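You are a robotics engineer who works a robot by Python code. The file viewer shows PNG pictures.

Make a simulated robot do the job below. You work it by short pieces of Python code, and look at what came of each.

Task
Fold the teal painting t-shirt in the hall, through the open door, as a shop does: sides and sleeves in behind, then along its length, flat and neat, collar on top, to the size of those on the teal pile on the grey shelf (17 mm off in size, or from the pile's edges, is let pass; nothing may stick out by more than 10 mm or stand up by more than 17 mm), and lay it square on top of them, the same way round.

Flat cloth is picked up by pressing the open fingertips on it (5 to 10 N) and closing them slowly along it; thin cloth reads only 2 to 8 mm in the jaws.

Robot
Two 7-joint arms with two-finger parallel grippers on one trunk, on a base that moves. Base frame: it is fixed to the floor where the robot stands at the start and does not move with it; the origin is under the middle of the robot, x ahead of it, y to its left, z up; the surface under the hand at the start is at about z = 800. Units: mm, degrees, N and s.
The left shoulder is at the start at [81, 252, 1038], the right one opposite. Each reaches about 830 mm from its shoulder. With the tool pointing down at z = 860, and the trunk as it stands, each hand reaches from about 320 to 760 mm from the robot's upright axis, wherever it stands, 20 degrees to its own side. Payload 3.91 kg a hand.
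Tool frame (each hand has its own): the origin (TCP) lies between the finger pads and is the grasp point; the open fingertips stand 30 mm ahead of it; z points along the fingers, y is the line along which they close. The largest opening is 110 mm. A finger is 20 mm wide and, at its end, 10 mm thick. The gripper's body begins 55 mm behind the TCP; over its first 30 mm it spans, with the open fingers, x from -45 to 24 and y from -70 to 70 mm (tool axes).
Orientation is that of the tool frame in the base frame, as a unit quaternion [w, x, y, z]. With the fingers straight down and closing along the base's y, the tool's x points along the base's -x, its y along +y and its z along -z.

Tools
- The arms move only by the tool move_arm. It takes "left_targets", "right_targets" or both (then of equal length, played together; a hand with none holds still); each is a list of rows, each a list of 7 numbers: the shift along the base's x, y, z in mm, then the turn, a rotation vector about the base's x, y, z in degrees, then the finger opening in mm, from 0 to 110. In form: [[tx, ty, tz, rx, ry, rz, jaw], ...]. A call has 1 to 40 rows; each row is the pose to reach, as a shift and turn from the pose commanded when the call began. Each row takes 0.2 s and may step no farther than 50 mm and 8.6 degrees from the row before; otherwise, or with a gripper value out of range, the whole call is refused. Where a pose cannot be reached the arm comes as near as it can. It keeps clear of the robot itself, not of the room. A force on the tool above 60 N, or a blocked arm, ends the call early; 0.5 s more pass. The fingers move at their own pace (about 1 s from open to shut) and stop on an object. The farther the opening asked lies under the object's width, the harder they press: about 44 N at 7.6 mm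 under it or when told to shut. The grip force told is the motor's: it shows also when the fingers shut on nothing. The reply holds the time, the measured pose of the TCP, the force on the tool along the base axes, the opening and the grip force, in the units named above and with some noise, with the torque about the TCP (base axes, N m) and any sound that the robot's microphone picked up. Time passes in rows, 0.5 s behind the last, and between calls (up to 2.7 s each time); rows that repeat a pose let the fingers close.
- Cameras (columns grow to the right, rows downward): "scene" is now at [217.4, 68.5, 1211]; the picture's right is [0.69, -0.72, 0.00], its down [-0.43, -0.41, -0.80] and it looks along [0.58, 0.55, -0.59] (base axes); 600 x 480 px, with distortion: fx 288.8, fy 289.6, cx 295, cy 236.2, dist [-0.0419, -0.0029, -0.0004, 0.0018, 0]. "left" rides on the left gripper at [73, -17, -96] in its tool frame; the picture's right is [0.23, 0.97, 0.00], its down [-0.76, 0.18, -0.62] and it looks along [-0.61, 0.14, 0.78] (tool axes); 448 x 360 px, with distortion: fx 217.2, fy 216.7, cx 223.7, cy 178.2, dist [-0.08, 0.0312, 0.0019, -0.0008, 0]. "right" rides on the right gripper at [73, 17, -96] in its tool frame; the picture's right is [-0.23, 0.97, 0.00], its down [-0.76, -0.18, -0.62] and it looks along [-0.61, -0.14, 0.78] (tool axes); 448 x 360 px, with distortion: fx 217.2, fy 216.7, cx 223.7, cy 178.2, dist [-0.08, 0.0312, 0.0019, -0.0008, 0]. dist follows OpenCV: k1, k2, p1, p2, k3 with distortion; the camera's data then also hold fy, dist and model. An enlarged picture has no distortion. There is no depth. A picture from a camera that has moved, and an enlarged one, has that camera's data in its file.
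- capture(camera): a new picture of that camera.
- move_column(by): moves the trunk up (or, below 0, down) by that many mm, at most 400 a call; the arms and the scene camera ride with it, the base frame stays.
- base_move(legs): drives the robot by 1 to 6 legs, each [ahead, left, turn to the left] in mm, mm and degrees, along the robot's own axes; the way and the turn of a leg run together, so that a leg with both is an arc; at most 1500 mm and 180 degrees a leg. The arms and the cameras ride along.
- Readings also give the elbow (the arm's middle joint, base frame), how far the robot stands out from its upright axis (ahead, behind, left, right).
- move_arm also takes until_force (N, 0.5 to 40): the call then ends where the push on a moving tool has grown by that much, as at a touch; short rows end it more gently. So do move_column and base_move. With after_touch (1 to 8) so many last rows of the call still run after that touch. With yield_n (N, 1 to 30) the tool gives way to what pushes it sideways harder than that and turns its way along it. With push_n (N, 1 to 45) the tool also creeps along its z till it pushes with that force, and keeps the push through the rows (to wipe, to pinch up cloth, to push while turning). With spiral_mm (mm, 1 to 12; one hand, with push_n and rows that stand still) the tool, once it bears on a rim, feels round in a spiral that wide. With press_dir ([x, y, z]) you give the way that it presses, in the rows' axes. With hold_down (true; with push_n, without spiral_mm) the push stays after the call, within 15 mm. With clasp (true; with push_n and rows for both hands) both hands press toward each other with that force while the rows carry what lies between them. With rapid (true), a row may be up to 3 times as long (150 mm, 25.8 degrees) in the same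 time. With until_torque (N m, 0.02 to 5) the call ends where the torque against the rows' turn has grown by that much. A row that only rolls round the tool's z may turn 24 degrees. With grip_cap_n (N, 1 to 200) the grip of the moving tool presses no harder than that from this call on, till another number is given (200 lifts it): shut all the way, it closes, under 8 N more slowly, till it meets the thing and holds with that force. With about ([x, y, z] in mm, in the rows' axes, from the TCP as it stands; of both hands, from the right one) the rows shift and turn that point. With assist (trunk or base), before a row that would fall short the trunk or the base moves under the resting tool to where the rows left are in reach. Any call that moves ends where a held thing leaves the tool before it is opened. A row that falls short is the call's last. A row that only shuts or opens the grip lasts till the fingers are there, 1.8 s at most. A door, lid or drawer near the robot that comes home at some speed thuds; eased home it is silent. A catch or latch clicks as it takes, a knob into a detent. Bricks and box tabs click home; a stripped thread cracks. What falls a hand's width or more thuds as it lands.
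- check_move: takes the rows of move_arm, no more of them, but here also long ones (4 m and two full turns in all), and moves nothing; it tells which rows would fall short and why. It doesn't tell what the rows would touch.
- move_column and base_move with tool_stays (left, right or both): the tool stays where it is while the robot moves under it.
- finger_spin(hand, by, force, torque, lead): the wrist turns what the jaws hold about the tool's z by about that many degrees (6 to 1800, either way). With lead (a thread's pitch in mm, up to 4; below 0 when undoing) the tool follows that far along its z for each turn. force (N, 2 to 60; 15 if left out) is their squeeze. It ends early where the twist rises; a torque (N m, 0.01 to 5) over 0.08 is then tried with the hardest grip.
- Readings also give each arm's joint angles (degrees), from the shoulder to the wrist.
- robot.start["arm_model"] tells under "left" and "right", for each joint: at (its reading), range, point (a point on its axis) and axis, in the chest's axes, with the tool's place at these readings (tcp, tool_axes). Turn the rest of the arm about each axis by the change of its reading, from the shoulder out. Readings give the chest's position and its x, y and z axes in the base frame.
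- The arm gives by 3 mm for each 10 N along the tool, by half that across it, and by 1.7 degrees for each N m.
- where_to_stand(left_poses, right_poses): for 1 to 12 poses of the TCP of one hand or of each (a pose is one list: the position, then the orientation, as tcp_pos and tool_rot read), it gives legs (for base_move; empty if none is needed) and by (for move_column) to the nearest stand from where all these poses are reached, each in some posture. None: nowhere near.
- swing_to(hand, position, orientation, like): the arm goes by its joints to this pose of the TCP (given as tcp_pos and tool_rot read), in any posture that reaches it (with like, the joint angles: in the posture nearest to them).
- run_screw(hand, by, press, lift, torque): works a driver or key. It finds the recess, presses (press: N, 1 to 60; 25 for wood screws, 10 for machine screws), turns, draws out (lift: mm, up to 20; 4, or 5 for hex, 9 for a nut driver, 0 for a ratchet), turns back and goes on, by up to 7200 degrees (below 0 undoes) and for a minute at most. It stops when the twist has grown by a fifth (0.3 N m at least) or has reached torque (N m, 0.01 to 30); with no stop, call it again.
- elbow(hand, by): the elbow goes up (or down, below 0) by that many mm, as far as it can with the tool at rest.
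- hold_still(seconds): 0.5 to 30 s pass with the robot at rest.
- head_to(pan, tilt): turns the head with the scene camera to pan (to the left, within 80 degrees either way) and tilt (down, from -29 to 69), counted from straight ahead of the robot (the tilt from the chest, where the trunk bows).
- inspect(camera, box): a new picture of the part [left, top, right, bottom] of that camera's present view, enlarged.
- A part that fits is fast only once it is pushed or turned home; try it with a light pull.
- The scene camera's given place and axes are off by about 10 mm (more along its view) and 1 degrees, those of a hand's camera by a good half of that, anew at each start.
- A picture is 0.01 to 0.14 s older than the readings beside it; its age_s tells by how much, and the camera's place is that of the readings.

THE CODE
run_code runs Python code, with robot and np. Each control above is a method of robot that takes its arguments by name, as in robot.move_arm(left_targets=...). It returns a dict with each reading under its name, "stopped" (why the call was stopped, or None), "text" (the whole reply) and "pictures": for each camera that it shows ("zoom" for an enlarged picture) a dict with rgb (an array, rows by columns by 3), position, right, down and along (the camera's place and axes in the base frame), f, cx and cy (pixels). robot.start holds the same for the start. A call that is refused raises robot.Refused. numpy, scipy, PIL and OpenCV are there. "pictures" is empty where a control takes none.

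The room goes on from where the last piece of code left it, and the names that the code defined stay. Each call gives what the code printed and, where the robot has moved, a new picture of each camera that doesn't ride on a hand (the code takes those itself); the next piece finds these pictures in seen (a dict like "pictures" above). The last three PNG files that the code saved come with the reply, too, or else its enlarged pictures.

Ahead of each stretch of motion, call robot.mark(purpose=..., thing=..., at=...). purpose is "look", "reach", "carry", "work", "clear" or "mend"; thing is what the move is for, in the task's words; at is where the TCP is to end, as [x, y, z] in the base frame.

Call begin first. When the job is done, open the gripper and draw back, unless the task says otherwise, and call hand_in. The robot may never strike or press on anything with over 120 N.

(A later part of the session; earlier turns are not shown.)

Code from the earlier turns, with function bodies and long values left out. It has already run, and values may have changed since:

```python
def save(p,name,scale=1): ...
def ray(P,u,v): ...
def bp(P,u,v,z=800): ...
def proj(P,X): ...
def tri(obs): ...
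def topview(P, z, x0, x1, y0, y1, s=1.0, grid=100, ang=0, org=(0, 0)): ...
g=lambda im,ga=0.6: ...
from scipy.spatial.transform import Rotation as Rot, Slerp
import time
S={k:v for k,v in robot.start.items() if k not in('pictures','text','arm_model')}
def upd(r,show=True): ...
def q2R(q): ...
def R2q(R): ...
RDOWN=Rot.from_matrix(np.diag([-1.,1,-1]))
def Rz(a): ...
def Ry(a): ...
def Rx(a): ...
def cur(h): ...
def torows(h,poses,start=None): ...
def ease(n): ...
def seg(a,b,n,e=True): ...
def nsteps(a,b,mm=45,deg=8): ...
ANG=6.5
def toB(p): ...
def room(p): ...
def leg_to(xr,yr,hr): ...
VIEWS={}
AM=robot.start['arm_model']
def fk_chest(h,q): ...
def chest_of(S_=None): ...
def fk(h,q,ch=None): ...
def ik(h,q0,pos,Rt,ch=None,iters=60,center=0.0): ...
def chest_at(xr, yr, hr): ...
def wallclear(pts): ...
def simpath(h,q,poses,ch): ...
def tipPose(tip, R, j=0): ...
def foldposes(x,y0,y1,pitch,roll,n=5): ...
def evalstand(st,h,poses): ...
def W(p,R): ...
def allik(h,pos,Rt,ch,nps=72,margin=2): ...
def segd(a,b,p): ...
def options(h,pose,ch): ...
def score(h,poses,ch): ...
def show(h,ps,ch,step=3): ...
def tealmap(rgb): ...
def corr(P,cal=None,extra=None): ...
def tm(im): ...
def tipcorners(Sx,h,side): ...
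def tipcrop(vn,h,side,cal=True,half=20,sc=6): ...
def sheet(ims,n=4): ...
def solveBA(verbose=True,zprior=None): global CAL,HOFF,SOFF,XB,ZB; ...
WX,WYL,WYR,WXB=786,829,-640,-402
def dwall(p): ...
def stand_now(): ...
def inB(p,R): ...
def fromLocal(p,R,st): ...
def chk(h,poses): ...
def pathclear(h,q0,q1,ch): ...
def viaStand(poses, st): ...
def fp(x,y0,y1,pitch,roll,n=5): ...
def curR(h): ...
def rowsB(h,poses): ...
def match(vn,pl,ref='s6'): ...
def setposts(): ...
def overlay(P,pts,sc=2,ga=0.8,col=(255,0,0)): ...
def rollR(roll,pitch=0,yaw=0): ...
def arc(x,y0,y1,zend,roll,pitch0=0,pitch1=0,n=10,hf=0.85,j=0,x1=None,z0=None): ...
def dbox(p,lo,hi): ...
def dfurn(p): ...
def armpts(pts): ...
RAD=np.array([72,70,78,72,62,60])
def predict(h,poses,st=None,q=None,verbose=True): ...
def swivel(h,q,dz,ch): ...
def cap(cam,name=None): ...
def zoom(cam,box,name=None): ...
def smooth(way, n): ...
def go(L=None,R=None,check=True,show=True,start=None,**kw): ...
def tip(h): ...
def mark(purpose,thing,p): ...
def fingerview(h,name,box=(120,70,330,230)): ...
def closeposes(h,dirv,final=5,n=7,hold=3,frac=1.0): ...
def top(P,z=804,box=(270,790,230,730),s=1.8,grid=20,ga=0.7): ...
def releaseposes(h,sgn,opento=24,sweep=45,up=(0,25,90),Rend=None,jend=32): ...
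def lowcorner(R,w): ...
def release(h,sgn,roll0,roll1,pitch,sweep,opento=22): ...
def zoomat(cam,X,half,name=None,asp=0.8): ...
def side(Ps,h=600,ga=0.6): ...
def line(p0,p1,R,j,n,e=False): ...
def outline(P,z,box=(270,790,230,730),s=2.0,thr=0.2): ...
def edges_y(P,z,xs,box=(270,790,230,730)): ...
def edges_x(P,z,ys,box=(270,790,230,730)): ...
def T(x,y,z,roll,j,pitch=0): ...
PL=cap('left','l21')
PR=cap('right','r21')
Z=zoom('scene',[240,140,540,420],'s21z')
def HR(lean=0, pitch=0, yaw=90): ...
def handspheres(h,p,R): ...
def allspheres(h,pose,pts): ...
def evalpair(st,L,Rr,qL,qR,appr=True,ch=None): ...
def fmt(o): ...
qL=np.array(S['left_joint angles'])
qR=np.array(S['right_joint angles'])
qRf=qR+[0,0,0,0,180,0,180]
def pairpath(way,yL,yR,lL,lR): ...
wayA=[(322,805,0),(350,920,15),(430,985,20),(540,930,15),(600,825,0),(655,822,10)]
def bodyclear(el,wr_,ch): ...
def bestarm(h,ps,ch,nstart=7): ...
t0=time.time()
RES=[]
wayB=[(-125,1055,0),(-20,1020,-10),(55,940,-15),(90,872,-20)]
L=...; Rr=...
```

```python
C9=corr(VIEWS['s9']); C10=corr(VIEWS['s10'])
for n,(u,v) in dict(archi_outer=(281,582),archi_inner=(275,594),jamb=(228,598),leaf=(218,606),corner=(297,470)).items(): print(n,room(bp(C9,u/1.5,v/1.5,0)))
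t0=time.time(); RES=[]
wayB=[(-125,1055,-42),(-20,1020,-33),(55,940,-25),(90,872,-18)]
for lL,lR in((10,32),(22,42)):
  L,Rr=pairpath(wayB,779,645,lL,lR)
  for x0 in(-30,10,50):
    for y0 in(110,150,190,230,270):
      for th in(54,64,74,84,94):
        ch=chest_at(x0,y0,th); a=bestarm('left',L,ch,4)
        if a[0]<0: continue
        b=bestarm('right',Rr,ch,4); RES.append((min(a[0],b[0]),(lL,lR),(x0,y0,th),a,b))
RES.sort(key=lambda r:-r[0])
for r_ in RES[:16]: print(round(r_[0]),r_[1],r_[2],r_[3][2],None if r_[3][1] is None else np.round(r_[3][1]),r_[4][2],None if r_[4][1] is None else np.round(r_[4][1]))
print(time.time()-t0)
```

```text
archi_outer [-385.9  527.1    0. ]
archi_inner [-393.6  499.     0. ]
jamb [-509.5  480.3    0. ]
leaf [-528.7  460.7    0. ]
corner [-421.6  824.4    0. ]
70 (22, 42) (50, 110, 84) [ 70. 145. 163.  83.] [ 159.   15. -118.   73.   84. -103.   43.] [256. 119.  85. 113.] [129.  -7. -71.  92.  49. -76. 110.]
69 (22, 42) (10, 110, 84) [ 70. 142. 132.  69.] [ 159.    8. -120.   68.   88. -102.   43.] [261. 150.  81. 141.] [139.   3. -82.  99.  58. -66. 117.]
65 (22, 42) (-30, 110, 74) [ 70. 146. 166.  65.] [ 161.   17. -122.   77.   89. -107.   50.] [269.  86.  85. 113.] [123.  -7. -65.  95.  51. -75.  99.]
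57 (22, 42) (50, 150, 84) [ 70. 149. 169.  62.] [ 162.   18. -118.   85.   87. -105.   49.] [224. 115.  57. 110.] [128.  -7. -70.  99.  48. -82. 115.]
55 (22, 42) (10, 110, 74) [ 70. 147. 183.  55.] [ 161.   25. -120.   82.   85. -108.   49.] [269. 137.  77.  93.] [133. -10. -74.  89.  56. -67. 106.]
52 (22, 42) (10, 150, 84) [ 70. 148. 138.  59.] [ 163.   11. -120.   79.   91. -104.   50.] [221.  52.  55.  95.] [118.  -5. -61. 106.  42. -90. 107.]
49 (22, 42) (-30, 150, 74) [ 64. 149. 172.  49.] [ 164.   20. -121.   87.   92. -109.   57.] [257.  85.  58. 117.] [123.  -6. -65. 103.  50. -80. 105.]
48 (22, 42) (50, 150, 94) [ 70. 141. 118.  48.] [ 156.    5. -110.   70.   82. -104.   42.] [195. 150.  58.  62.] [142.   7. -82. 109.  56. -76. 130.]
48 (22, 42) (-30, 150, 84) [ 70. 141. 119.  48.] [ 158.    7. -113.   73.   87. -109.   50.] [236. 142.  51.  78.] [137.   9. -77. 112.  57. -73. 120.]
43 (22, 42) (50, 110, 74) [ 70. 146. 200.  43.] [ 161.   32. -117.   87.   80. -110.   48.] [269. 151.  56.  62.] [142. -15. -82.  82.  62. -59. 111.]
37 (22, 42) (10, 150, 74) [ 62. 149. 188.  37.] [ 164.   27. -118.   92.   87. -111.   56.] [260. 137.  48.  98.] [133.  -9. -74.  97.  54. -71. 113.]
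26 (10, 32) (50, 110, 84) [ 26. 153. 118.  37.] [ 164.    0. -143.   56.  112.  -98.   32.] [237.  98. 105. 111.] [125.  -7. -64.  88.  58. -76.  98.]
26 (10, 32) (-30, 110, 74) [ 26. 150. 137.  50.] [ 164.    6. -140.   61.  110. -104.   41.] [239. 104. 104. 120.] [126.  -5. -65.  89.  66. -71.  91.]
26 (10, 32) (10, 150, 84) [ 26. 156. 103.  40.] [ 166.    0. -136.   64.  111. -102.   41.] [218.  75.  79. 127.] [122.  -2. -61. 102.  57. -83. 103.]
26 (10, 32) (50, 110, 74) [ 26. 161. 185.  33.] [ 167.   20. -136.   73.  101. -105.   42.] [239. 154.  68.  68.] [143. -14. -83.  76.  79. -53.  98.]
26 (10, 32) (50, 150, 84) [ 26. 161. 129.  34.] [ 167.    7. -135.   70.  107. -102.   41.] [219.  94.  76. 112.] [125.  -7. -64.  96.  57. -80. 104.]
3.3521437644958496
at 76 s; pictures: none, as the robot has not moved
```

```python
WXB=-395
def dwall(p):
    p=np.atleast_2d(p)
    back=np.where(p[:,1]>470,p[:,0]-WXB,np.minimum(np.hypot(np.maximum(p[:,0]-WXB,0),470-p[:,1]),p[:,0]+520))
    return np.min([WX-p[:,0],WYL-p[:,1],p[:,1]-WYR,back],0)
t0=time.time()
wayA=[(322,805,0),(335,930,15),(350,1040,20),(430,985,15),(510,900,5),(540,825,0),(600,822,5)]
wayA2=[(385,808,14),(400,900,10),(430,1060,-10)]
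for nm,way,ys,leans in(('A',wayA,(516,374),((-5,15),(5,25))),('A2',wayA2,(503,370),((10,30),(16,36)))):
  RES=[]
  for lL,lR in leans:
    L,Rr=pairpath(way,*ys,lL,lR)
    for x0 in(-60,-20,20,50):
      for y0 in(80,130,180,230,280):
        for th in(15,25,35,45,55):
            ch=chest_at(x0,y0,th); a=bestarm('left',L,ch,4)
            if a[0]<10: continue
            b=bestarm('right',Rr,ch,4); RES.append((min(a[0],b[0]),(lL,lR),(x0,y0,th),a,b))
  RES.sort(key=lambda r:-r[0]); print(nm)
  for r_ in RES[:12]: print(round(r_[0]),r_[1],r_[2],r_[3][2],None if r_[3][1] is None else np.round(r_[3][1]),r_[4][2],None if r_[4][1] is None else np.round(r_[4][1]))
print(time.time()-t0)
```

```text
A
50 (5, 25) (-20, 80, 15) [ 85. 123. 221.  99.] [ 134.   66. -105.  122.   87.  -86.  130.] [141.  54.  50.  85.] [105.  -5. -79.  97.  63. -80.  22.]
47 (5, 25) (-60, 130, 15) [ 53. 137. 184.  89.] [ 136.   55. -108.  117.   89.  -83.  137.] [141. 127.  47.  50.] [ 140.    2. -112.  103.   90.  -43.   27.]
36 (5, 25) (-20, 130, 15) [ 45. 143. 192.  54.] [ 141.   59. -113.  126.   89.  -82.  140.] [141.  67.  36. 122.] [108.   4. -82. 108.  66. -78.  27.]
36 (-5, 15) (-20, 130, 15) [ 36. 119. 215. 112.] [ 132.   65. -102.  123.   94.  -81.  131.] [142. 103.  37.  99.] [115.  -1. -86. 100.  75. -82.  26.]
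35 (-5, 15) (20, 80, 25) [ 83.  69. 195.  97.] [110.  59. -77. 116.  89. -92. 122.] [143. 104.  35.  78.] [115.  -1. -86. 102.  73. -84.  37.]
33 (5, 25) (-20, 130, 25) [ 54. 114. 155.  67.] [126.  45. -95. 116.  86. -90. 136.] [141.  52.  33.  83.] [105.  15. -79. 117.  63. -83.  33.]
30 (-5, 15) (-20, 80, 25) [ 94. 129. 169.  85.] [ 136.   52. -109.  108.   99.  -77.  119.] [142. 117.  60. 105.] [117.   3. -88.  99.  76. -80.  31.]
29 (5, 25) (20, 80, 25) [ 91. 134. 193.  93.] [ 136.   55. -107.  120.   88.  -83.  129.] [141.  65.  29.  90.] [108.   4. -83. 110.  62. -81.  38.]
28 (-5, 15) (20, 80, 15) [ 79.  61. 237.  43.] [ 91.  75. -56. 125.  89. -94. 123.] [142.  76.  28.  37.] [109. -13. -82.  92.  69. -88.  27.]
26 (5, 25) (20, 80, 35) [103. 105. 151.  76.] [124.  41. -93. 110.  85. -90. 125.] [140.  49.  26.  48.] [105.  15. -79. 119.  59. -86.  45.]
25 (5, 25) (20, 80, 15) [ 79.  89. 207.  56.] [113.  73. -81. 129.  83. -94. 131.] [141.  41.  25.  60.] [103.  -7. -79. 101.  60. -84.  27.]
24 (5, 25) (-60, 180, 15) [ 24. 147. 181.  58.] [ 141.   47. -113.  120.   92.  -79.  145.] [141.  55.  52. 117.] [105.  14. -78. 113.  68. -80.  20.]
A2
61 (10, 30) (-60, 80, 25) [184. 141. 167.  61.] [ 156.   26. -139.  103.   96.  -49.  135.] [261. 116. 172. 178.] [ 130.   14. -105.  105.   63.  -56.   34.]
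59 (10, 30) (50, 130, 35) [ 96. 141. 160.  59.] [ 145.   29. -118.  120.   80.  -66.  148.] [155. 116.  89.  74.] [ 141.   17. -115.  134.   52.  -64.   71.]
58 (16, 36) (50, 80, 45) [171. 136. 121.  58.] [ 145.   18. -119.  108.   81.  -65.  139.] [125. 104.  98.  61.] [ 136.   26. -114.  136.   43.  -70.   75.]
57 (16, 36) (20, 130, 35) [128. 136. 146.  57.] [ 148.   20. -121.  114.   80.  -67.  151.] [156. 104. 106.  67.] [ 127.   29. -105.  135.   43.  -68.   58.]
51 (16, 36) (20, 80, 35) [148. 136. 171.  51.] [ 144.   28. -119.  112.   78.  -68.  143.] [171. 104. 128. 124.] [ 132.   21. -109.  126.   47.  -62.   61.]
50 (10, 30) (-60, 130, 25) [169. 141. 150.  50.] [ 159.   18. -140.  106.   97.  -47.  142.] [260. 116. 156. 151.] [ 134.   21. -110.  115.   62.  -53.   38.]
50 (16, 36) (-20, 80, 35) [231. 136. 114.  50.] [ 159.   10. -141.  102.   97.  -46.  139.] [199. 104. 149. 144.] [ 127.   27. -104.  123.   48.  -62.   50.]
50 (10, 30) (-20, 230, 25) [ 59. 141. 152.  50.] [ 147.   20. -119.  116.   84.  -67.  162.] [233. 116. 103.  58.] [ 143.   31. -119.  137.   52.  -53.   52.]
50 (16, 36) (20, 80, 45) [253. 136.  73.  50.] [ 159.    1. -139.  101.  100.  -42.  135.] [132. 102. 117.  70.] [119.  35. -98. 135.  42. -76.  57.]
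49 (10, 30) (-20, 180, 15) [ 51. 141. 163.  49.] [ 148.   42. -122.  126.   78.  -72.  161.] [261. 116. 123. 138.] [ 138.   13. -112.  119.   60.  -50.   42.]
47 (10, 30) (20, 80, 45) [251. 141.  75.  47.] [ 161.    2. -142.   99.  111.  -37.  124.] [136.  81. 124.  88.] [109.  32. -85. 132.  47. -87.  49.]
47 (10, 30) (50, 80, 35) [123. 141. 183.  47.] [ 141.   37. -115.  117.   79.  -68.  138.] [158. 116. 104. 130.] [ 138.   13. -111.  124.   56.  -64.   65.]
21.21459412574768
at 76 s; pictures: none, as the robot has not moved
```

```python
stA=(-20,110,21); ch=chest_at(*stA)
pL,RL,_,_=fk('left',qL,ch); print('left rides to',pL); pR,RR,ptsR,_=fk('right',qR,ch); print('right rides to',pR,ptsR[3])
L,Rr=pairpath(wayA,516,374,0,20)
preL=tipPose([322,516,850],HR(0),36)
appL=smooth([(pL,Rot.from_matrix(RL),30),tipPose([345,440,905],Rz(60)*RDOWN,36),preL],20)
o,_,_=predict('left',appL,stA,qL); qL1=o[-1][0]; predict('left',L,stA,qL1)
for tp,lean in(([330,374,880],20),([380,250,920],20),([450,100,950],20),([500,0,950],10),([480,-50,980],0)):
    ps=tipPose(tp,HR(lean),36); o=allik('right',ps[0],ps[1],ch); o=o[(o[:,5]<0)&(o[:,0]>60)&(o[:,1]<90)&(o[:,10]>8)]
    k=o[np.argmin(np.abs(o[:,0]-132))][:7]; dev=0;low=1e9;wl=1e9
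    for t in np.linspace(0,1,31):
        p,R,pts,_=fk('right',qR+(k-qR)*t,ch); dev=max(dev,segd(pR,ps[0],p)); low=min(low,p[2]); c,r_=allspheres('right',(p,Rot.from_matrix(R)),pts); wl=min(wl,(dwall(c)-r_).min())
    print(tp,np.round(k),'dev',round(float(dev)),'low',round(low),'wall',round(wl))
    print('   ',fmt(evalpair(stA,L,Rr,qL1,k)))
```

```text
left rides to [347.4 161.2 929.3]
right rides to [512.7 -99.8 933.8] [ 348.8 -357.7 1080.9]
  left err 0.3 wall 69 furn 153 jm 25 q [ 138.   55. -102.  117.   97.  -86.  130.] elbow [  66.  688. 1086.]
  left err 0.2 wall 62 furn 129 jm 15 q [ 126.    7. -100.   31.   99.  -83.   93.] elbow [ 272.  501. 1049.]
[330, 374, 880] [133.   6. -91. 105.  89. -70.  31.] dev 224 low 908 wall 208
    l err 0 jm 16 wall 62 furn 129 body 165 | r err 0 jm 17 wall 122 furn 135 body 18 | pair 27
[380, 250, 920] [131.  29. -81. 121.  94. -79.  24.] dev 216 low 934 wall 205
    l err 0 jm 16 wall 62 furn 129 body 165 | r err 0 jm 23 wall 122 furn 125 body 21 | pair 27
[450, 100, 950] [134.  58. -79. 125. 106. -82.   1.] dev 223 low 934 wall 166
    l err 0 jm 16 wall 62 furn 129 body 165 | r err 0 jm 21 wall 122 furn 130 body 20 | pair 27
[500, 0, 950] [134.  66. -79. 118. 107. -96. -15.] dev 248 low 934 wall 118
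    l err 0 jm 16 wall 62 furn 129 body 165 | r err 0 jm 23 wall 122 furn 124 body 22 | pair 27
[480, -50, 980] [ 155.   68.  -96.  119.  112. -104.  -16.] dev 259 low 934 wall 121
    l err 0 jm 16 wall 62 furn 129 body 165 | r err 0 jm 13 wall 122 furn 135 body 15 | pair 27
at 76 s; pictures: none, as the robot has not moved
```

```python
Zp=zoom('scene',[0,240,130,440],'pile_s21')
mark('reach','teal t-shirt: hem',[322,516,880])
upd(robot.base_move(legs=[leg_to(*stA)]),False); STAND=6; print(stand_now())
upd(robot.head_to(pan=20,tilt=48))
PS=cap('scene','s22'); Z=zoomat('scene',[500,440,805],150,'s22z'); save(top(Z,804,(270,790,300,580),2.0),'z2.png')
edges_y(PS,804,[310,330,400,450,510,540,580,620,680,715]); edges_x(PS,802,[362,375,400,430,460,478,500,520])
save(g(Z['rgb'],.7),'z1.png',1.6)
```

```text
(np.float64(-17.054204892301453), np.float64(113.56057456481719), 20.2)
t 79.2 stopped: None
  left [332.1, 196.0, 930.1] [-0.002, 0.233, 0.973, -0.001] F [-0.3, -0.1, 0.2] w 30.4 g 0.0 elb [232.1, 488.0, 1114.0] q [136.3, 0.0, -87.3, 102.8, 103.2, -89.8, 49.5]
  right [522.2, -48.0, 935.1] [0.001, 0.236, 0.972, 0.0] F [0.2, -0.1, 0.1] w 56.3 g 0.0 elb [384.9, -320.9, 1082.0] q [151.3, 76.5, -105.5, 118.8, -79.0, 97.0, -83.9]
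  base [-30.1, 110.6, 26.7] out [480.0, 320.0, 310.0, 640.0] chest [27.0, 136.3, 1050.8] head [20.0, 48.1]
 x 310 y from 354.5 to 536.5 w 182.0
 x 330 y from 354.0 to 535.5 w 181.5
 x 400 y from 351.5 to 538.0 w 186.5
 x 450 y from 350.5 to 536.5 w 186.0
 x 510 y from 350.0 to 535.5 w 185.5
 y 362 x from 296.0 to 517.0 l 221.0
 y 375 x from 296.5 to 518.5 l 222.0
 y 400 x from 297.0 to 521.5 l 224.5
 y 430 x from 297.5 to 519.0 l 221.5
 y 460 x from 298.0 to 519.0 l 221.0
 y 478 x from 299.0 to 525.0 l 226.0
 y 500 x from 300.0 to 531.0 l 231.0
 y 520 x from 301.5 to 536.0 l 234.5
at 79 s; pictures: scene, z2.png, z1.png
```

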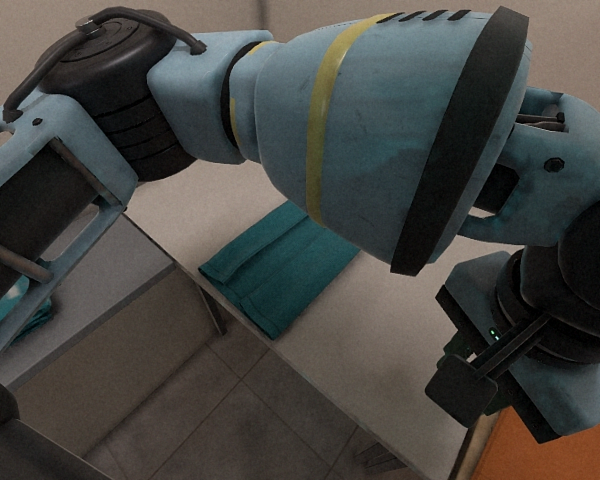

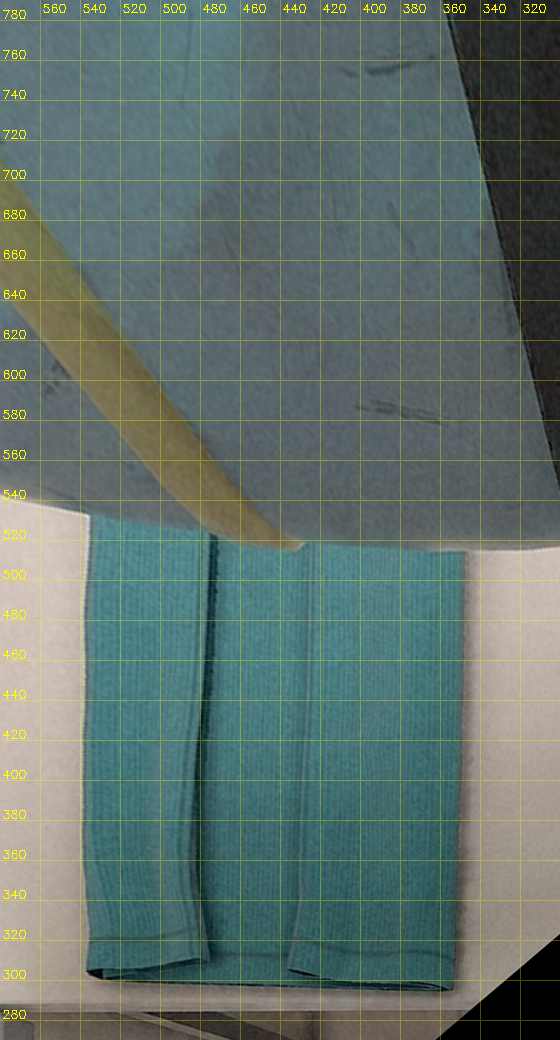

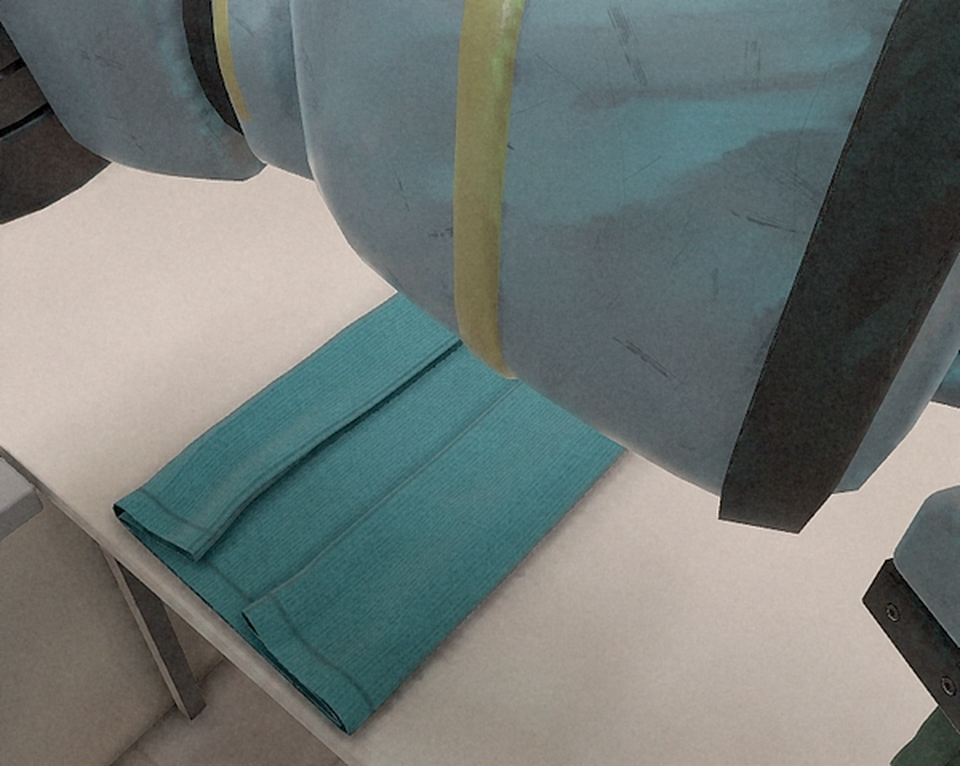

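```python
OP=34
preL=tipPose([329,515,835],HR(0),OP)
appL=smooth([curR('left'),tipPose([350,430,900],Rz(62)*RDOWN,OP),preL],21)
mark('reach','teal t-shirt: left hem corner',preL[0])
go(appL)
PS=cap('scene','s23'); Z=zoomat('scene',[540,440,805],150,'s23z'); save(top(Z,804,(270,790,300,580),2.0),'z2.png')
c,C=chest_of(); ch=(room(c),Rz(-ANG).as_matrix()@C); qR=np.array(S['right_joint angles']); pR=curR('right')[0]
CANDS=[]
for tp,lean,pitch in(([345,330,880],35,15),([350,300,890],40,15),([370,260,910],45,20),([400,200,930],50,20),([430,130,950],55,20),([480,80,980],60,25)):
    ps=tipPose(tp,HR(lean,pitch),OP); o=allik('right',ps[0],ps[1],ch); o=o[(o[:,5]<0)&(o[:,0]>60)&(o[:,1]<90)&(o[:,10]>8)]
    k=o[np.argmin(np.abs(o[:,0]-128))][:7]; dev=0;low=1e9;wl=1e9;pr=1e9
    pl,Rl,ptl,_=fk('left',S['left_joint angles'],ch); cl,rl=allspheres('left',(pl,Rot.from_matrix(Rl)),ptl)
    for t in np.linspace(0,1,31):
        p,R,pts,_=fk('right',qR+(k-qR)*t,ch); dev=max(dev,segd(pR,ps[0],p)); low=min(low,p[2]); c_,r_=allspheres('right',(p,Rot.from_matrix(R)),pts); wl=min(wl,(dwall(c_)-r_).min())
        pr=min(pr,(np.linalg.norm(c_[:,None]-cl[None],axis=2)-r_[:,None]-rl[None]).min())
    print(tp,np.round(k),'dev',round(float(dev)),'low',round(low),'wall',round(wl),'pair',round(pr)); CANDS.append((ps,k,dev))
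```

```text
left err 0.2 wall 68 furn 147 jm 25 q [ 137.   56. -103.  117.   96.  -85.  130.] elbow [  76.  689. 1081.]
t 83.9 stopped: None
  left [268.6, 549.1, 865.1] [0.0, 0.746, -0.666, 0.001] F [-0.3, 0.2, 0.3] w 33.6 g 0.0 elb [-3.9, 694.0, 1078.0] q [135.9, 56.2, -102.1, 117.4, 95.2, -85.1, 130.0]
  right [522.2, -48.1, 935.0] [0.001, 0.236, 0.972, 0.0] F [0.2, -0.1, 0.0] w 56.3 g 0.0 elb [385.0, -321.1, 1081.2] q [151.4, 76.5, -105.4, 118.8, -79.0, 97.1, -83.9]
  base [-30.1, 110.6, 26.7] out [530.0, 320.0, 580.0, 640.0] chest [27.2, 136.3, 1050.1] head [20.0, 48.1]
  >> left joints allow a turn about the tool's z of: [300.0, -40.0]
[345, 330, 880] [128.  17. -91. 127.  59. -71.  42.] dev 175 low 904 wall 206 pair 40
[350, 300, 890] [128.  25. -91. 134.  56. -67.  43.] dev 162 low 912 wall 206 pair 70
Traceback (most recent call last):
  File "code57", line 12, in <module>
    k=o[np.argmin(np.abs(o[:,0]-128))][:7]; dev=0;low=1e9;wl=1e9;pr=1e9
        ~~~~~~~~~^^^^^^^^^^^^^^^^^^^^
ValueError: attempt to get argmin of an empty sequence
at 84 s; pictures: scene, z2.png
```

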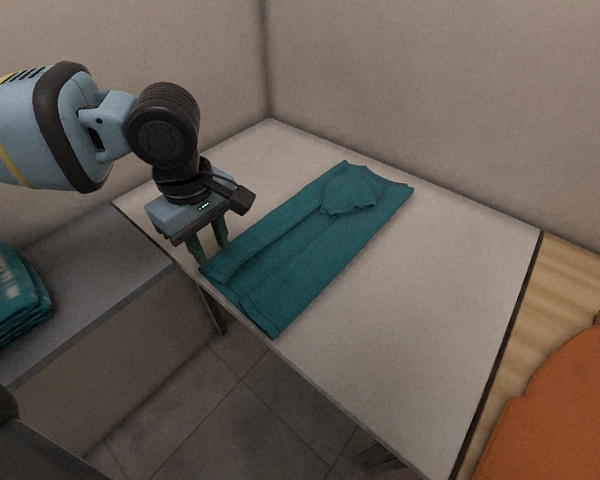

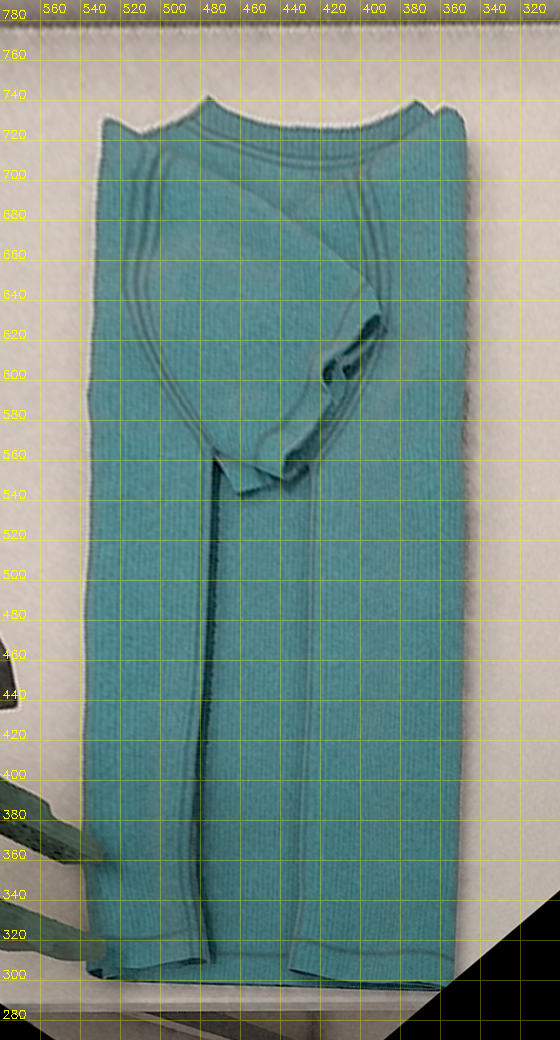

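```python
CANDS=[]
for tp,lean,pitch in(([340,320,880],30,12),([350,300,890],38,15),([390,270,900],32,15),([440,230,920],32,22),([500,160,940],30,30),([560,80,960],25,40)):
    ps=tipPose(tp,HR(lean,pitch),OP); o=allik('right',ps[0],ps[1],ch)
    if o is None: continue
    o=o[(o[:,5]<0)&(o[:,0]>60)&(o[:,1]<90)&(o[:,10]>8)]
    if not len(o): continue
    k=o[np.argmin(np.abs(o[:,0]-132))][:7]; dev=0;low=1e9;wl=1e9;pr=1e9
    for t in np.linspace(0,1,31):
        p,R,pts,_=fk('right',qR+(k-qR)*t,ch); dev=max(dev,segd(pR,ps[0],p)); low=min(low,p[2]); c_,r_=allspheres('right',(p,Rot.from_matrix(R)),pts); wl=min(wl,(dwall(c_)-r_).min())
        pr=min(pr,(np.linalg.norm(c_[:,None]-cl[None],axis=2)-r_[:,None]-rl[None]).min())
    print(tp,np.round(k),'dev',round(float(dev)),'low',round(low),'wall',round(wl),'pair',round(pr))
    if dev<195 and wl>60 and pr>40: CANDS.append((ps,k))
for ps,k in CANDS:
    p_,q_=inB(ps[0],ps[1])
    try:
        robot.mark(purpose="reach", thing="teal t-shirt: right hem corner", at=p_)
        upd(robot.swing_to(hand='right',position=p_,orientation=q_,like=[float(v) for v in k])); break
    except robot.Refused as e: print('refused',ps[0],e)
```

```text
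[340, 320, 880] [133.  16. -93. 126.  68. -69.  43.] dev 186 low 905 wall 206 pair 41
[350, 300, 890] [133.  24. -94. 134.  58. -65.  45.] dev 163 low 913 wall 206 pair 67
[390, 270, 900] [134.  30. -92. 131.  69. -67.  34.] dev 177 low 925 wall 206 pair 108
[440, 230, 920] [132.  39. -88. 132.  68. -70.  23.] dev 172 low 935 wall 206 pair 170
[500, 160, 940] [133.  53. -87. 134.  68. -69.   9.] dev 172 low 935 wall 203 pair 258
[560, 80, 960] [132.  66. -84. 134.  64. -70.  -6.] dev 179 low 935 wall 183 pair 292
t 89.0 stopped: None
  left [268.6, 549.1, 865.2] [-0.001, 0.745, -0.667, 0.002] F [-0.1, -0.3, 0.2] w 33.6 g 0.0 elb [-3.9, 694.0, 1078.0] q [135.7, 56.2, -102.2, 117.4, 95.1, -85.0, 129.9]
  right [297.7, 340.3, 905.5] [-0.248, 0.734, -0.62, -0.126] F [-1.1, -1.7, -1.1] w 56.3 g 0.0 elb [472.0, 7.0, 1098.1] q [134.0, 16.1, -94.0, 125.9, 68.2, -68.1, 43.5]
  base [-30.1, 110.6, 26.7] out [530.0, 320.0, 580.0, 380.0] chest [27.1, 136.4, 1051.3] head [20.0, 48.1]
at 89 s; pictures: scene
```

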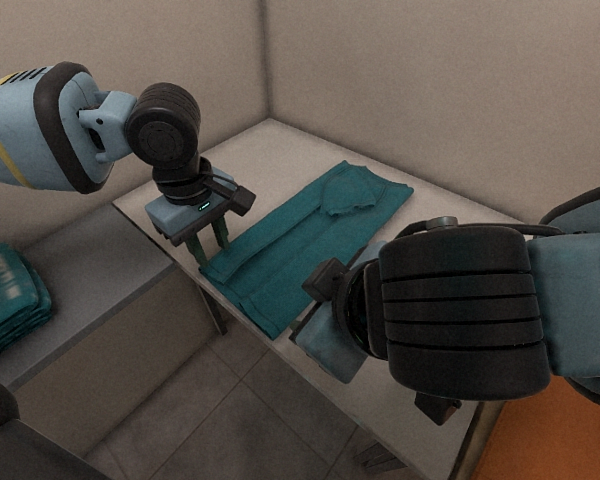

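```python
def chk2(L,Rr,st=None):
    if st is not None: L=viaStand(L,st); Rr=viaStand(Rr,st)
    return robot.check_move(left_targets=rowsB('left',L),right_targets=rowsB('right',Rr))['text']
wayA=[(325,830,0),(325,803,0),(335,930,15),(350,1040,20),(430,985,15),(510,900,5),(540,825,0),(600,822,5)]
for lL,lR in((0,20),(-5,12),(-8,8),(-5,5),(0,10),(0,0)):
    L,Rr=pairpath(wayA,515,374,lL,lR); L=[(p,R,34) for p,R,j in L]; Rr=[(p,R,34) for p,R,j in Rr]
    print(lL,lR,chk2(L,Rr)[:230]); print('    ',fmt(evalpair(stand_now(),L,Rr,S['left_joint angles'],S['right_joint angles'])))
```

```text
0 20 every row is in reach
     l err 0 jm 16 wall 58 furn 127 body 173 | r err 0 jm 18 wall 122 furn 133 body 15 | pair 26
-5 12 every row is in reach
     l err 0 jm 17 wall 55 furn 122 body 173 | r err 0 jm 16 wall 122 furn 141 body 20 | pair 24
-8 8 every row is in reach
     l err 0 jm 18 wall 53 furn 119 body 172 | r err 0 jm 16 wall 122 furn 144 body 20 | pair 22
-5 5 every row is in reach
     l err 0 jm 17 wall 55 furn 122 body 173 | r err 0 jm 14 wall 122 furn 145 body 19 | pair 8
0 10 every row is in reach
     l err 0 jm 16 wall 58 furn 127 body 173 | r err 0 jm 16 wall 122 furn 143 body 22 | pair 7
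0 0 right hand would fall short: row 4, 5, 8 (row 4: the arm would meet the robot's body; short by 96.0 mm and 4.0 degrees; no clear posture reaches the last pose from here; it does with the base 100.0 mm ahead and 0.0 to the left; it
     l err 0 jm 16 wall 58 furn 127 body 173 | r err 0 jm 5 wall 122 furn 146 body 17 | pair -16
at 89 s; pictures: scene
```

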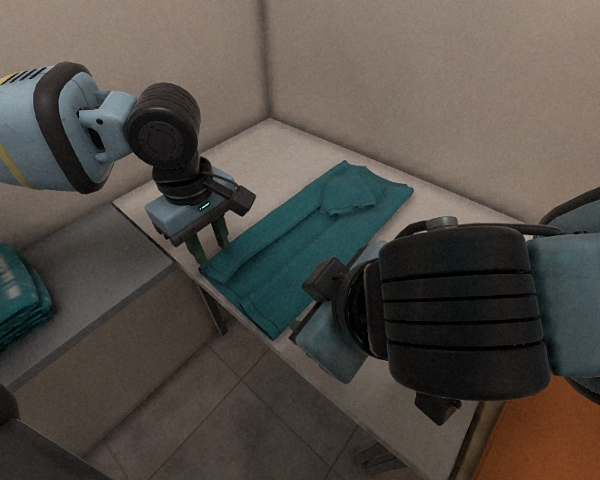

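```python
LL,LR=-6,10
Lg=tipPose([329,515,820],HR(LL),OP); Rg=tipPose([323,374,820],HR(LR),OP)
L=seg(curR('left'),Lg,6); Rr=smooth([curR('right'),tipPose([325,368,842],HR(LR+4,2),OP),Rg],6)
mark('reach','teal t-shirt: hem corners',Rg[0])
go(L,Rr)
ZT=804
save(np.hstack([fingerview('left','l24'),fingerview('right','r24')]),'z1.png')
save(np.hstack([topview(corr(VIEWS['l24']),807,280,370,460,560,6,10,ANG),topview(corr(VIEWS['r24']),807,280,370,330,430,6,10,ANG)]),'z2.png')
```

```text
left err 0.0 wall 62 furn 131 jm 27 q [ 133.   58. -102.  115.   98.  -81.  126.] elbow [  64.  695. 1067.]
  right err 0.0 wall 247 furn 158 jm 21 q [129.  -2. -96.  97.  90. -74.  29.] elbow [ 441.   53. 1071.]
t 90.8 stopped: None
  left [268.3, 552.0, 849.1] [0.037, 0.746, -0.664, 0.036] F [-0.3, 0.1, 0.3] w 33.6 g 0.0 elb [-13.1, 697.0, 1066.2] q [132.5, 58.1, -101.5, 115.0, 97.9, -81.5, 125.7]
  right [279.0, 402.8, 849.4] [-0.057, 0.745, -0.662, -0.063] F [-0.1, -0.6, 0.0] w 33.6 g 0.1 elb [433.0, 103.2, 1066.0] q [128.5, -1.8, -95.2, 96.9, 89.5, -75.5, 29.0]
  base [-30.1, 110.6, 26.7] out [530.0, 320.0, 590.0, 310.0] chest [27.1, 136.4, 1051.3] head [20.0, 48.1]
  >> left joints allow a turn about the tool's z of: [290.0, -40.0]
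  >> right joints allow a turn about the tool's z of: [140.0, -200.0]
at 91 s; pictures: scene, z1.png, z2.png
```

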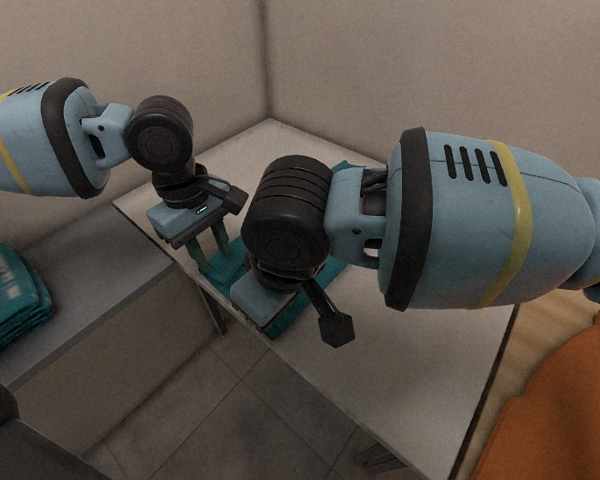

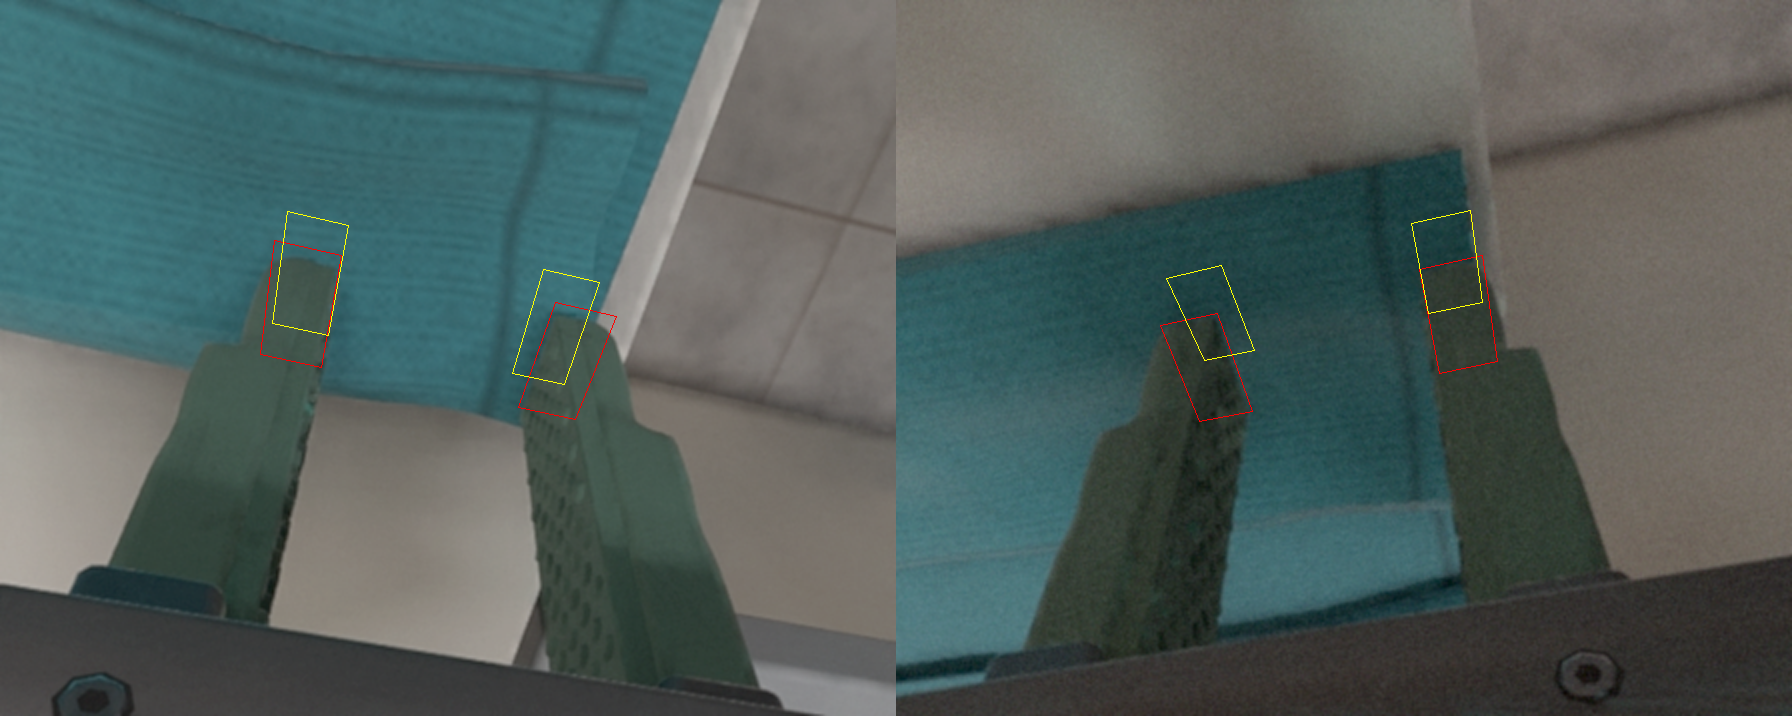

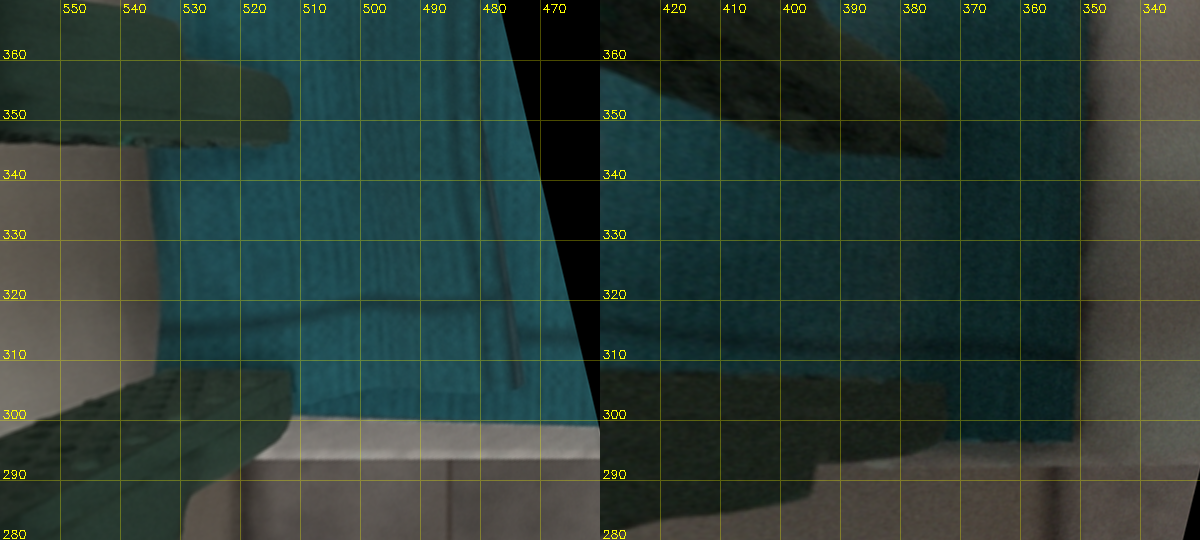

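```python
mark('work','teal t-shirt: pinch up the hem',[342,515,834])
go([tipPose([329,515,820],HR(LL),curR('left')[2])]*7,[tipPose([322,372,820],HR(LR),curR('right')[2])]*7,push_n=8,press_dir=[0,0,-1])
print(tip('left'),tip('right'))
assert S['left_wrist_force'][2]>4 and S['right_wrist_force'][2]>4
go(closeposes('left',[1,0,0],final=8,n=7,hold=1),closeposes('right',[1,0,0],final=8,n=7,hold=1),push_n=8,press_dir=[0,0,-1],grip_cap_n=22)
print(tip('left'),tip('right'))
save(np.hstack([fingerview('left','l25'),fingerview('right','r25')]),'z1.png')
Z=zoomat('scene',[330,480,810],50); save(g(Z['rgb'],.6),'z2.png',1.5)
```

```text
left err 0.0 wall 62 furn 130 jm 29 q [ 133.   58. -101.  115.   98.  -81.  126.] elbow [  64.  695. 1066.]
  right err 0.0 wall 271 furn 157 jm 22 q [128.  -1. -95.  98.  89. -75.  30.] elbow [ 443.   51. 1066.]
t 92.7 stopped: None
  left [268.4, 551.4, 837.2] [0.033, 0.745, -0.665, 0.041] F [-0.9, -1.0, 7.0] w 33.6 g 0.1 elb [-14.0, 698.1, 1060.0] q [131.0, 58.4, -101.8, 115.4, 96.0, -79.7, 125.7]
  right [278.7, 401.7, 833.8] [-0.058, 0.741, -0.665, -0.068] F [0.4, 0.2, 7.5] w 33.6 g 0.2 elb [434.0, 100.9, 1055.9] q [126.8, -1.4, -96.4, 97.4, 87.4, -74.1, 29.9]
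  base [-30.1, 110.6, 26.7] out [530.0, 320.0, 590.0, 310.0] chest [26.5, 135.7, 1051.3] head [20.0, 48.1]
  >> left joints allow a turn about the tool's z of: [290.0, -40.0]
  >> right joints allow a turn about the tool's z of: [140.0, -200.0]
[329.3 514.3 807.4] [322.3 372.9 804.3]
  left err 0.0 wall 63 furn 123 jm 29 q [ 131.   56. -102.  113.   96.  -80.  125.] elbow [  75.  691. 1061.]
  right err 0.0 wall 269 furn 142 jm 22 q [127.  -1. -96.  96.  88. -74.  28.] elbow [ 445.   47. 1055.]
t 95.2 stopped: None
  left [280.5, 553.2, 836.4] [0.035, 0.747, -0.663, 0.041] F [-2.2, -1.2, 9.0] w 2.4 g 22.9 elb [-3.0, 695.1, 1058.9] q [130.3, 56.5, -101.3, 112.5, 96.5, -79.8, 124.9]
  right [290.1, 402.4, 833.4] [-0.057, 0.743, -0.664, -0.067] F [-2.0, -0.6, 7.4] w 3.8 g 23.5 elb [437.0, 98.1, 1054.1] q [126.4, -0.7, -96.2, 95.9, 87.9, -74.4, 27.4]
  base [-30.1, 110.6, 26.7] out [540.0, 320.0, 590.0, 310.0] chest [26.0, 135.5, 1051.3] head [20.0, 48.1]
  >> left joints allow a turn about the tool's z of: [290.0, -40.0]
  >> right joints allow a turn about the tool's z of: [140.0, -200.0]
[341.4 514.7 806.6] [333.7 372.2 803.9]
at 95 s; pictures: scene, z1.png, z2.png
```

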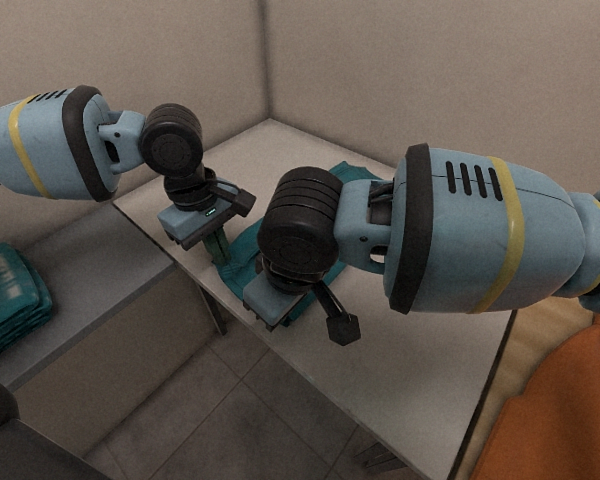

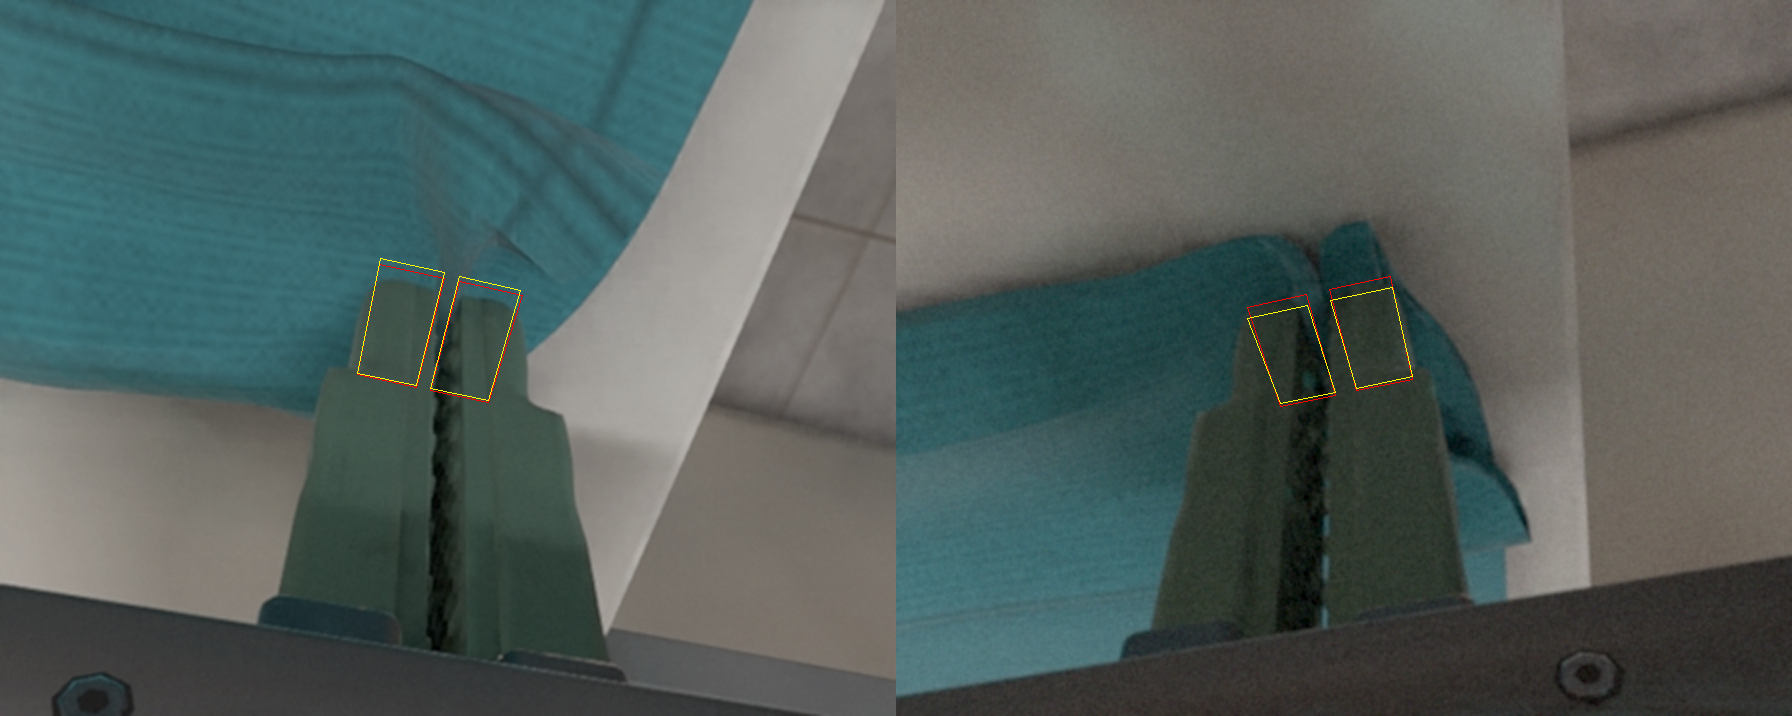

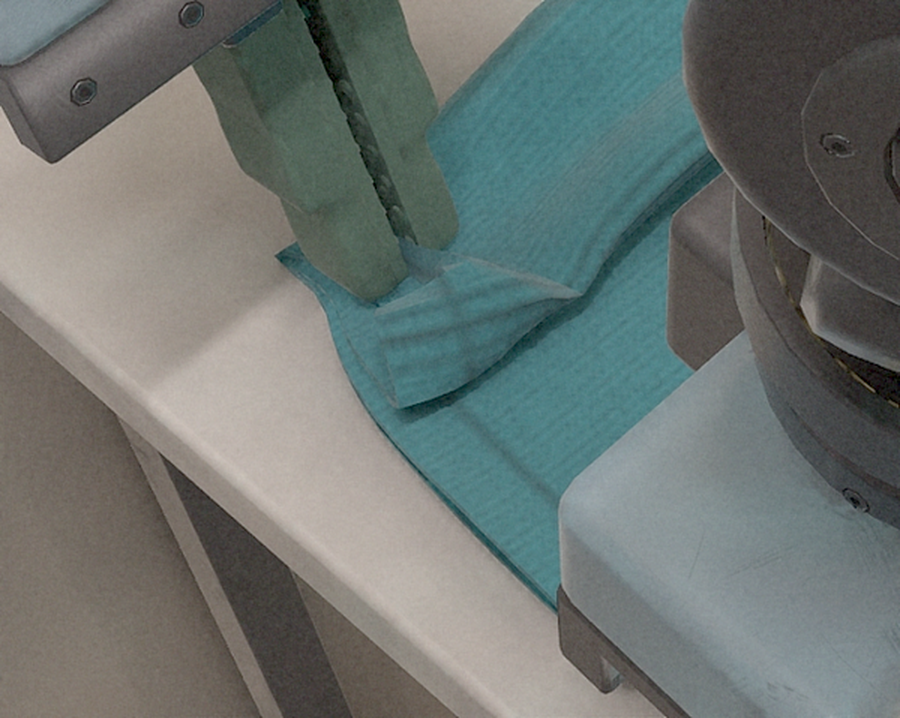

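```python
tl,tr=tip('left'),tip('right')
def both(way,n,yl,yr,xoff=(0,0),zoff=(0,0),lean=(LL,LR),j=(0,0)):
    out=[]
    for h,y,dx,dz,ln,jj in zip(('left','right'),(yl,yr),xoff,zoff,lean,j):
        c=curR(h); out.append(smooth([(c[0],c[1],jj)]+[tipPose([x+dx,y,z+dz],HR(ln,pt),jj) for x,z,pt in way],n))
    return out
L,Rr=both([(337,850,4),(336,930,12),(345,1025,15)],14,514.7,372.2,xoff=(3.5,-3.5),zoff=(1.5,-1))
mark('work','teal t-shirt: lift the hem',L[-1][0])
go(L,Rr)
print(tip('left'),tip('right'))
PL=cap('left','l26'); PR=cap('right','r26'); PS=cap('scene','s26')
save(np.hstack([g(PL['rgb'],.7),g(PR['rgb'],.7)]),'z1.png',2); save(g(PS['rgb'],.7),'z2.png',2)
save(np.hstack([top(P,804,(290,790,300,580),1.6) for P in(PS,PL,PR)]),'z3.png')
```

```text
left err 0.3 wall 60 furn 128 jm 20 q [150.  59. -87. 111. 109. -92. 125.] elbow [  43.  687. 1131.]
  right err 0.3 wall 271 furn 150 jm 19 q [150.  -4. -82.  90.  98. -93.  25.] elbow [ 402.   51. 1190.]
t 98.6 stopped: None
  left [280.7, 553.2, 1051.4] [-0.061, 0.735, -0.665, 0.122] F [-0.5, -0.2, -0.5] w 2.4 g 22.4 elb [-32.9, 687.9, 1130.0] q [150.2, 58.5, -87.6, 111.5, 109.0, -92.5, 125.2]
  right [291.8, 402.3, 1048.7] [-0.157, 0.744, -0.649, 0.023] F [-0.5, -0.3, -1.2] w 3.8 g 22.9 elb [395.9, 96.9, 1187.0] q [149.5, -3.8, -81.8, 90.8, 97.9, -93.3, 25.2]
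  base [-30.1, 110.6, 26.7] out [530.0, 320.0, 590.0, 310.0] chest [27.1, 136.4, 1050.4] head [20.0, 48.1]
  >> left joints allow a turn about the tool's z of: [300.0, -50.0]
  >> right joints allow a turn about the tool's z of: [140.0, -190.0]
[ 349.   514.8 1022.5] [ 343.3  371.9 1020.2]
at 99 s; pictures: scene, z1.png, z2.png, z3.png
```

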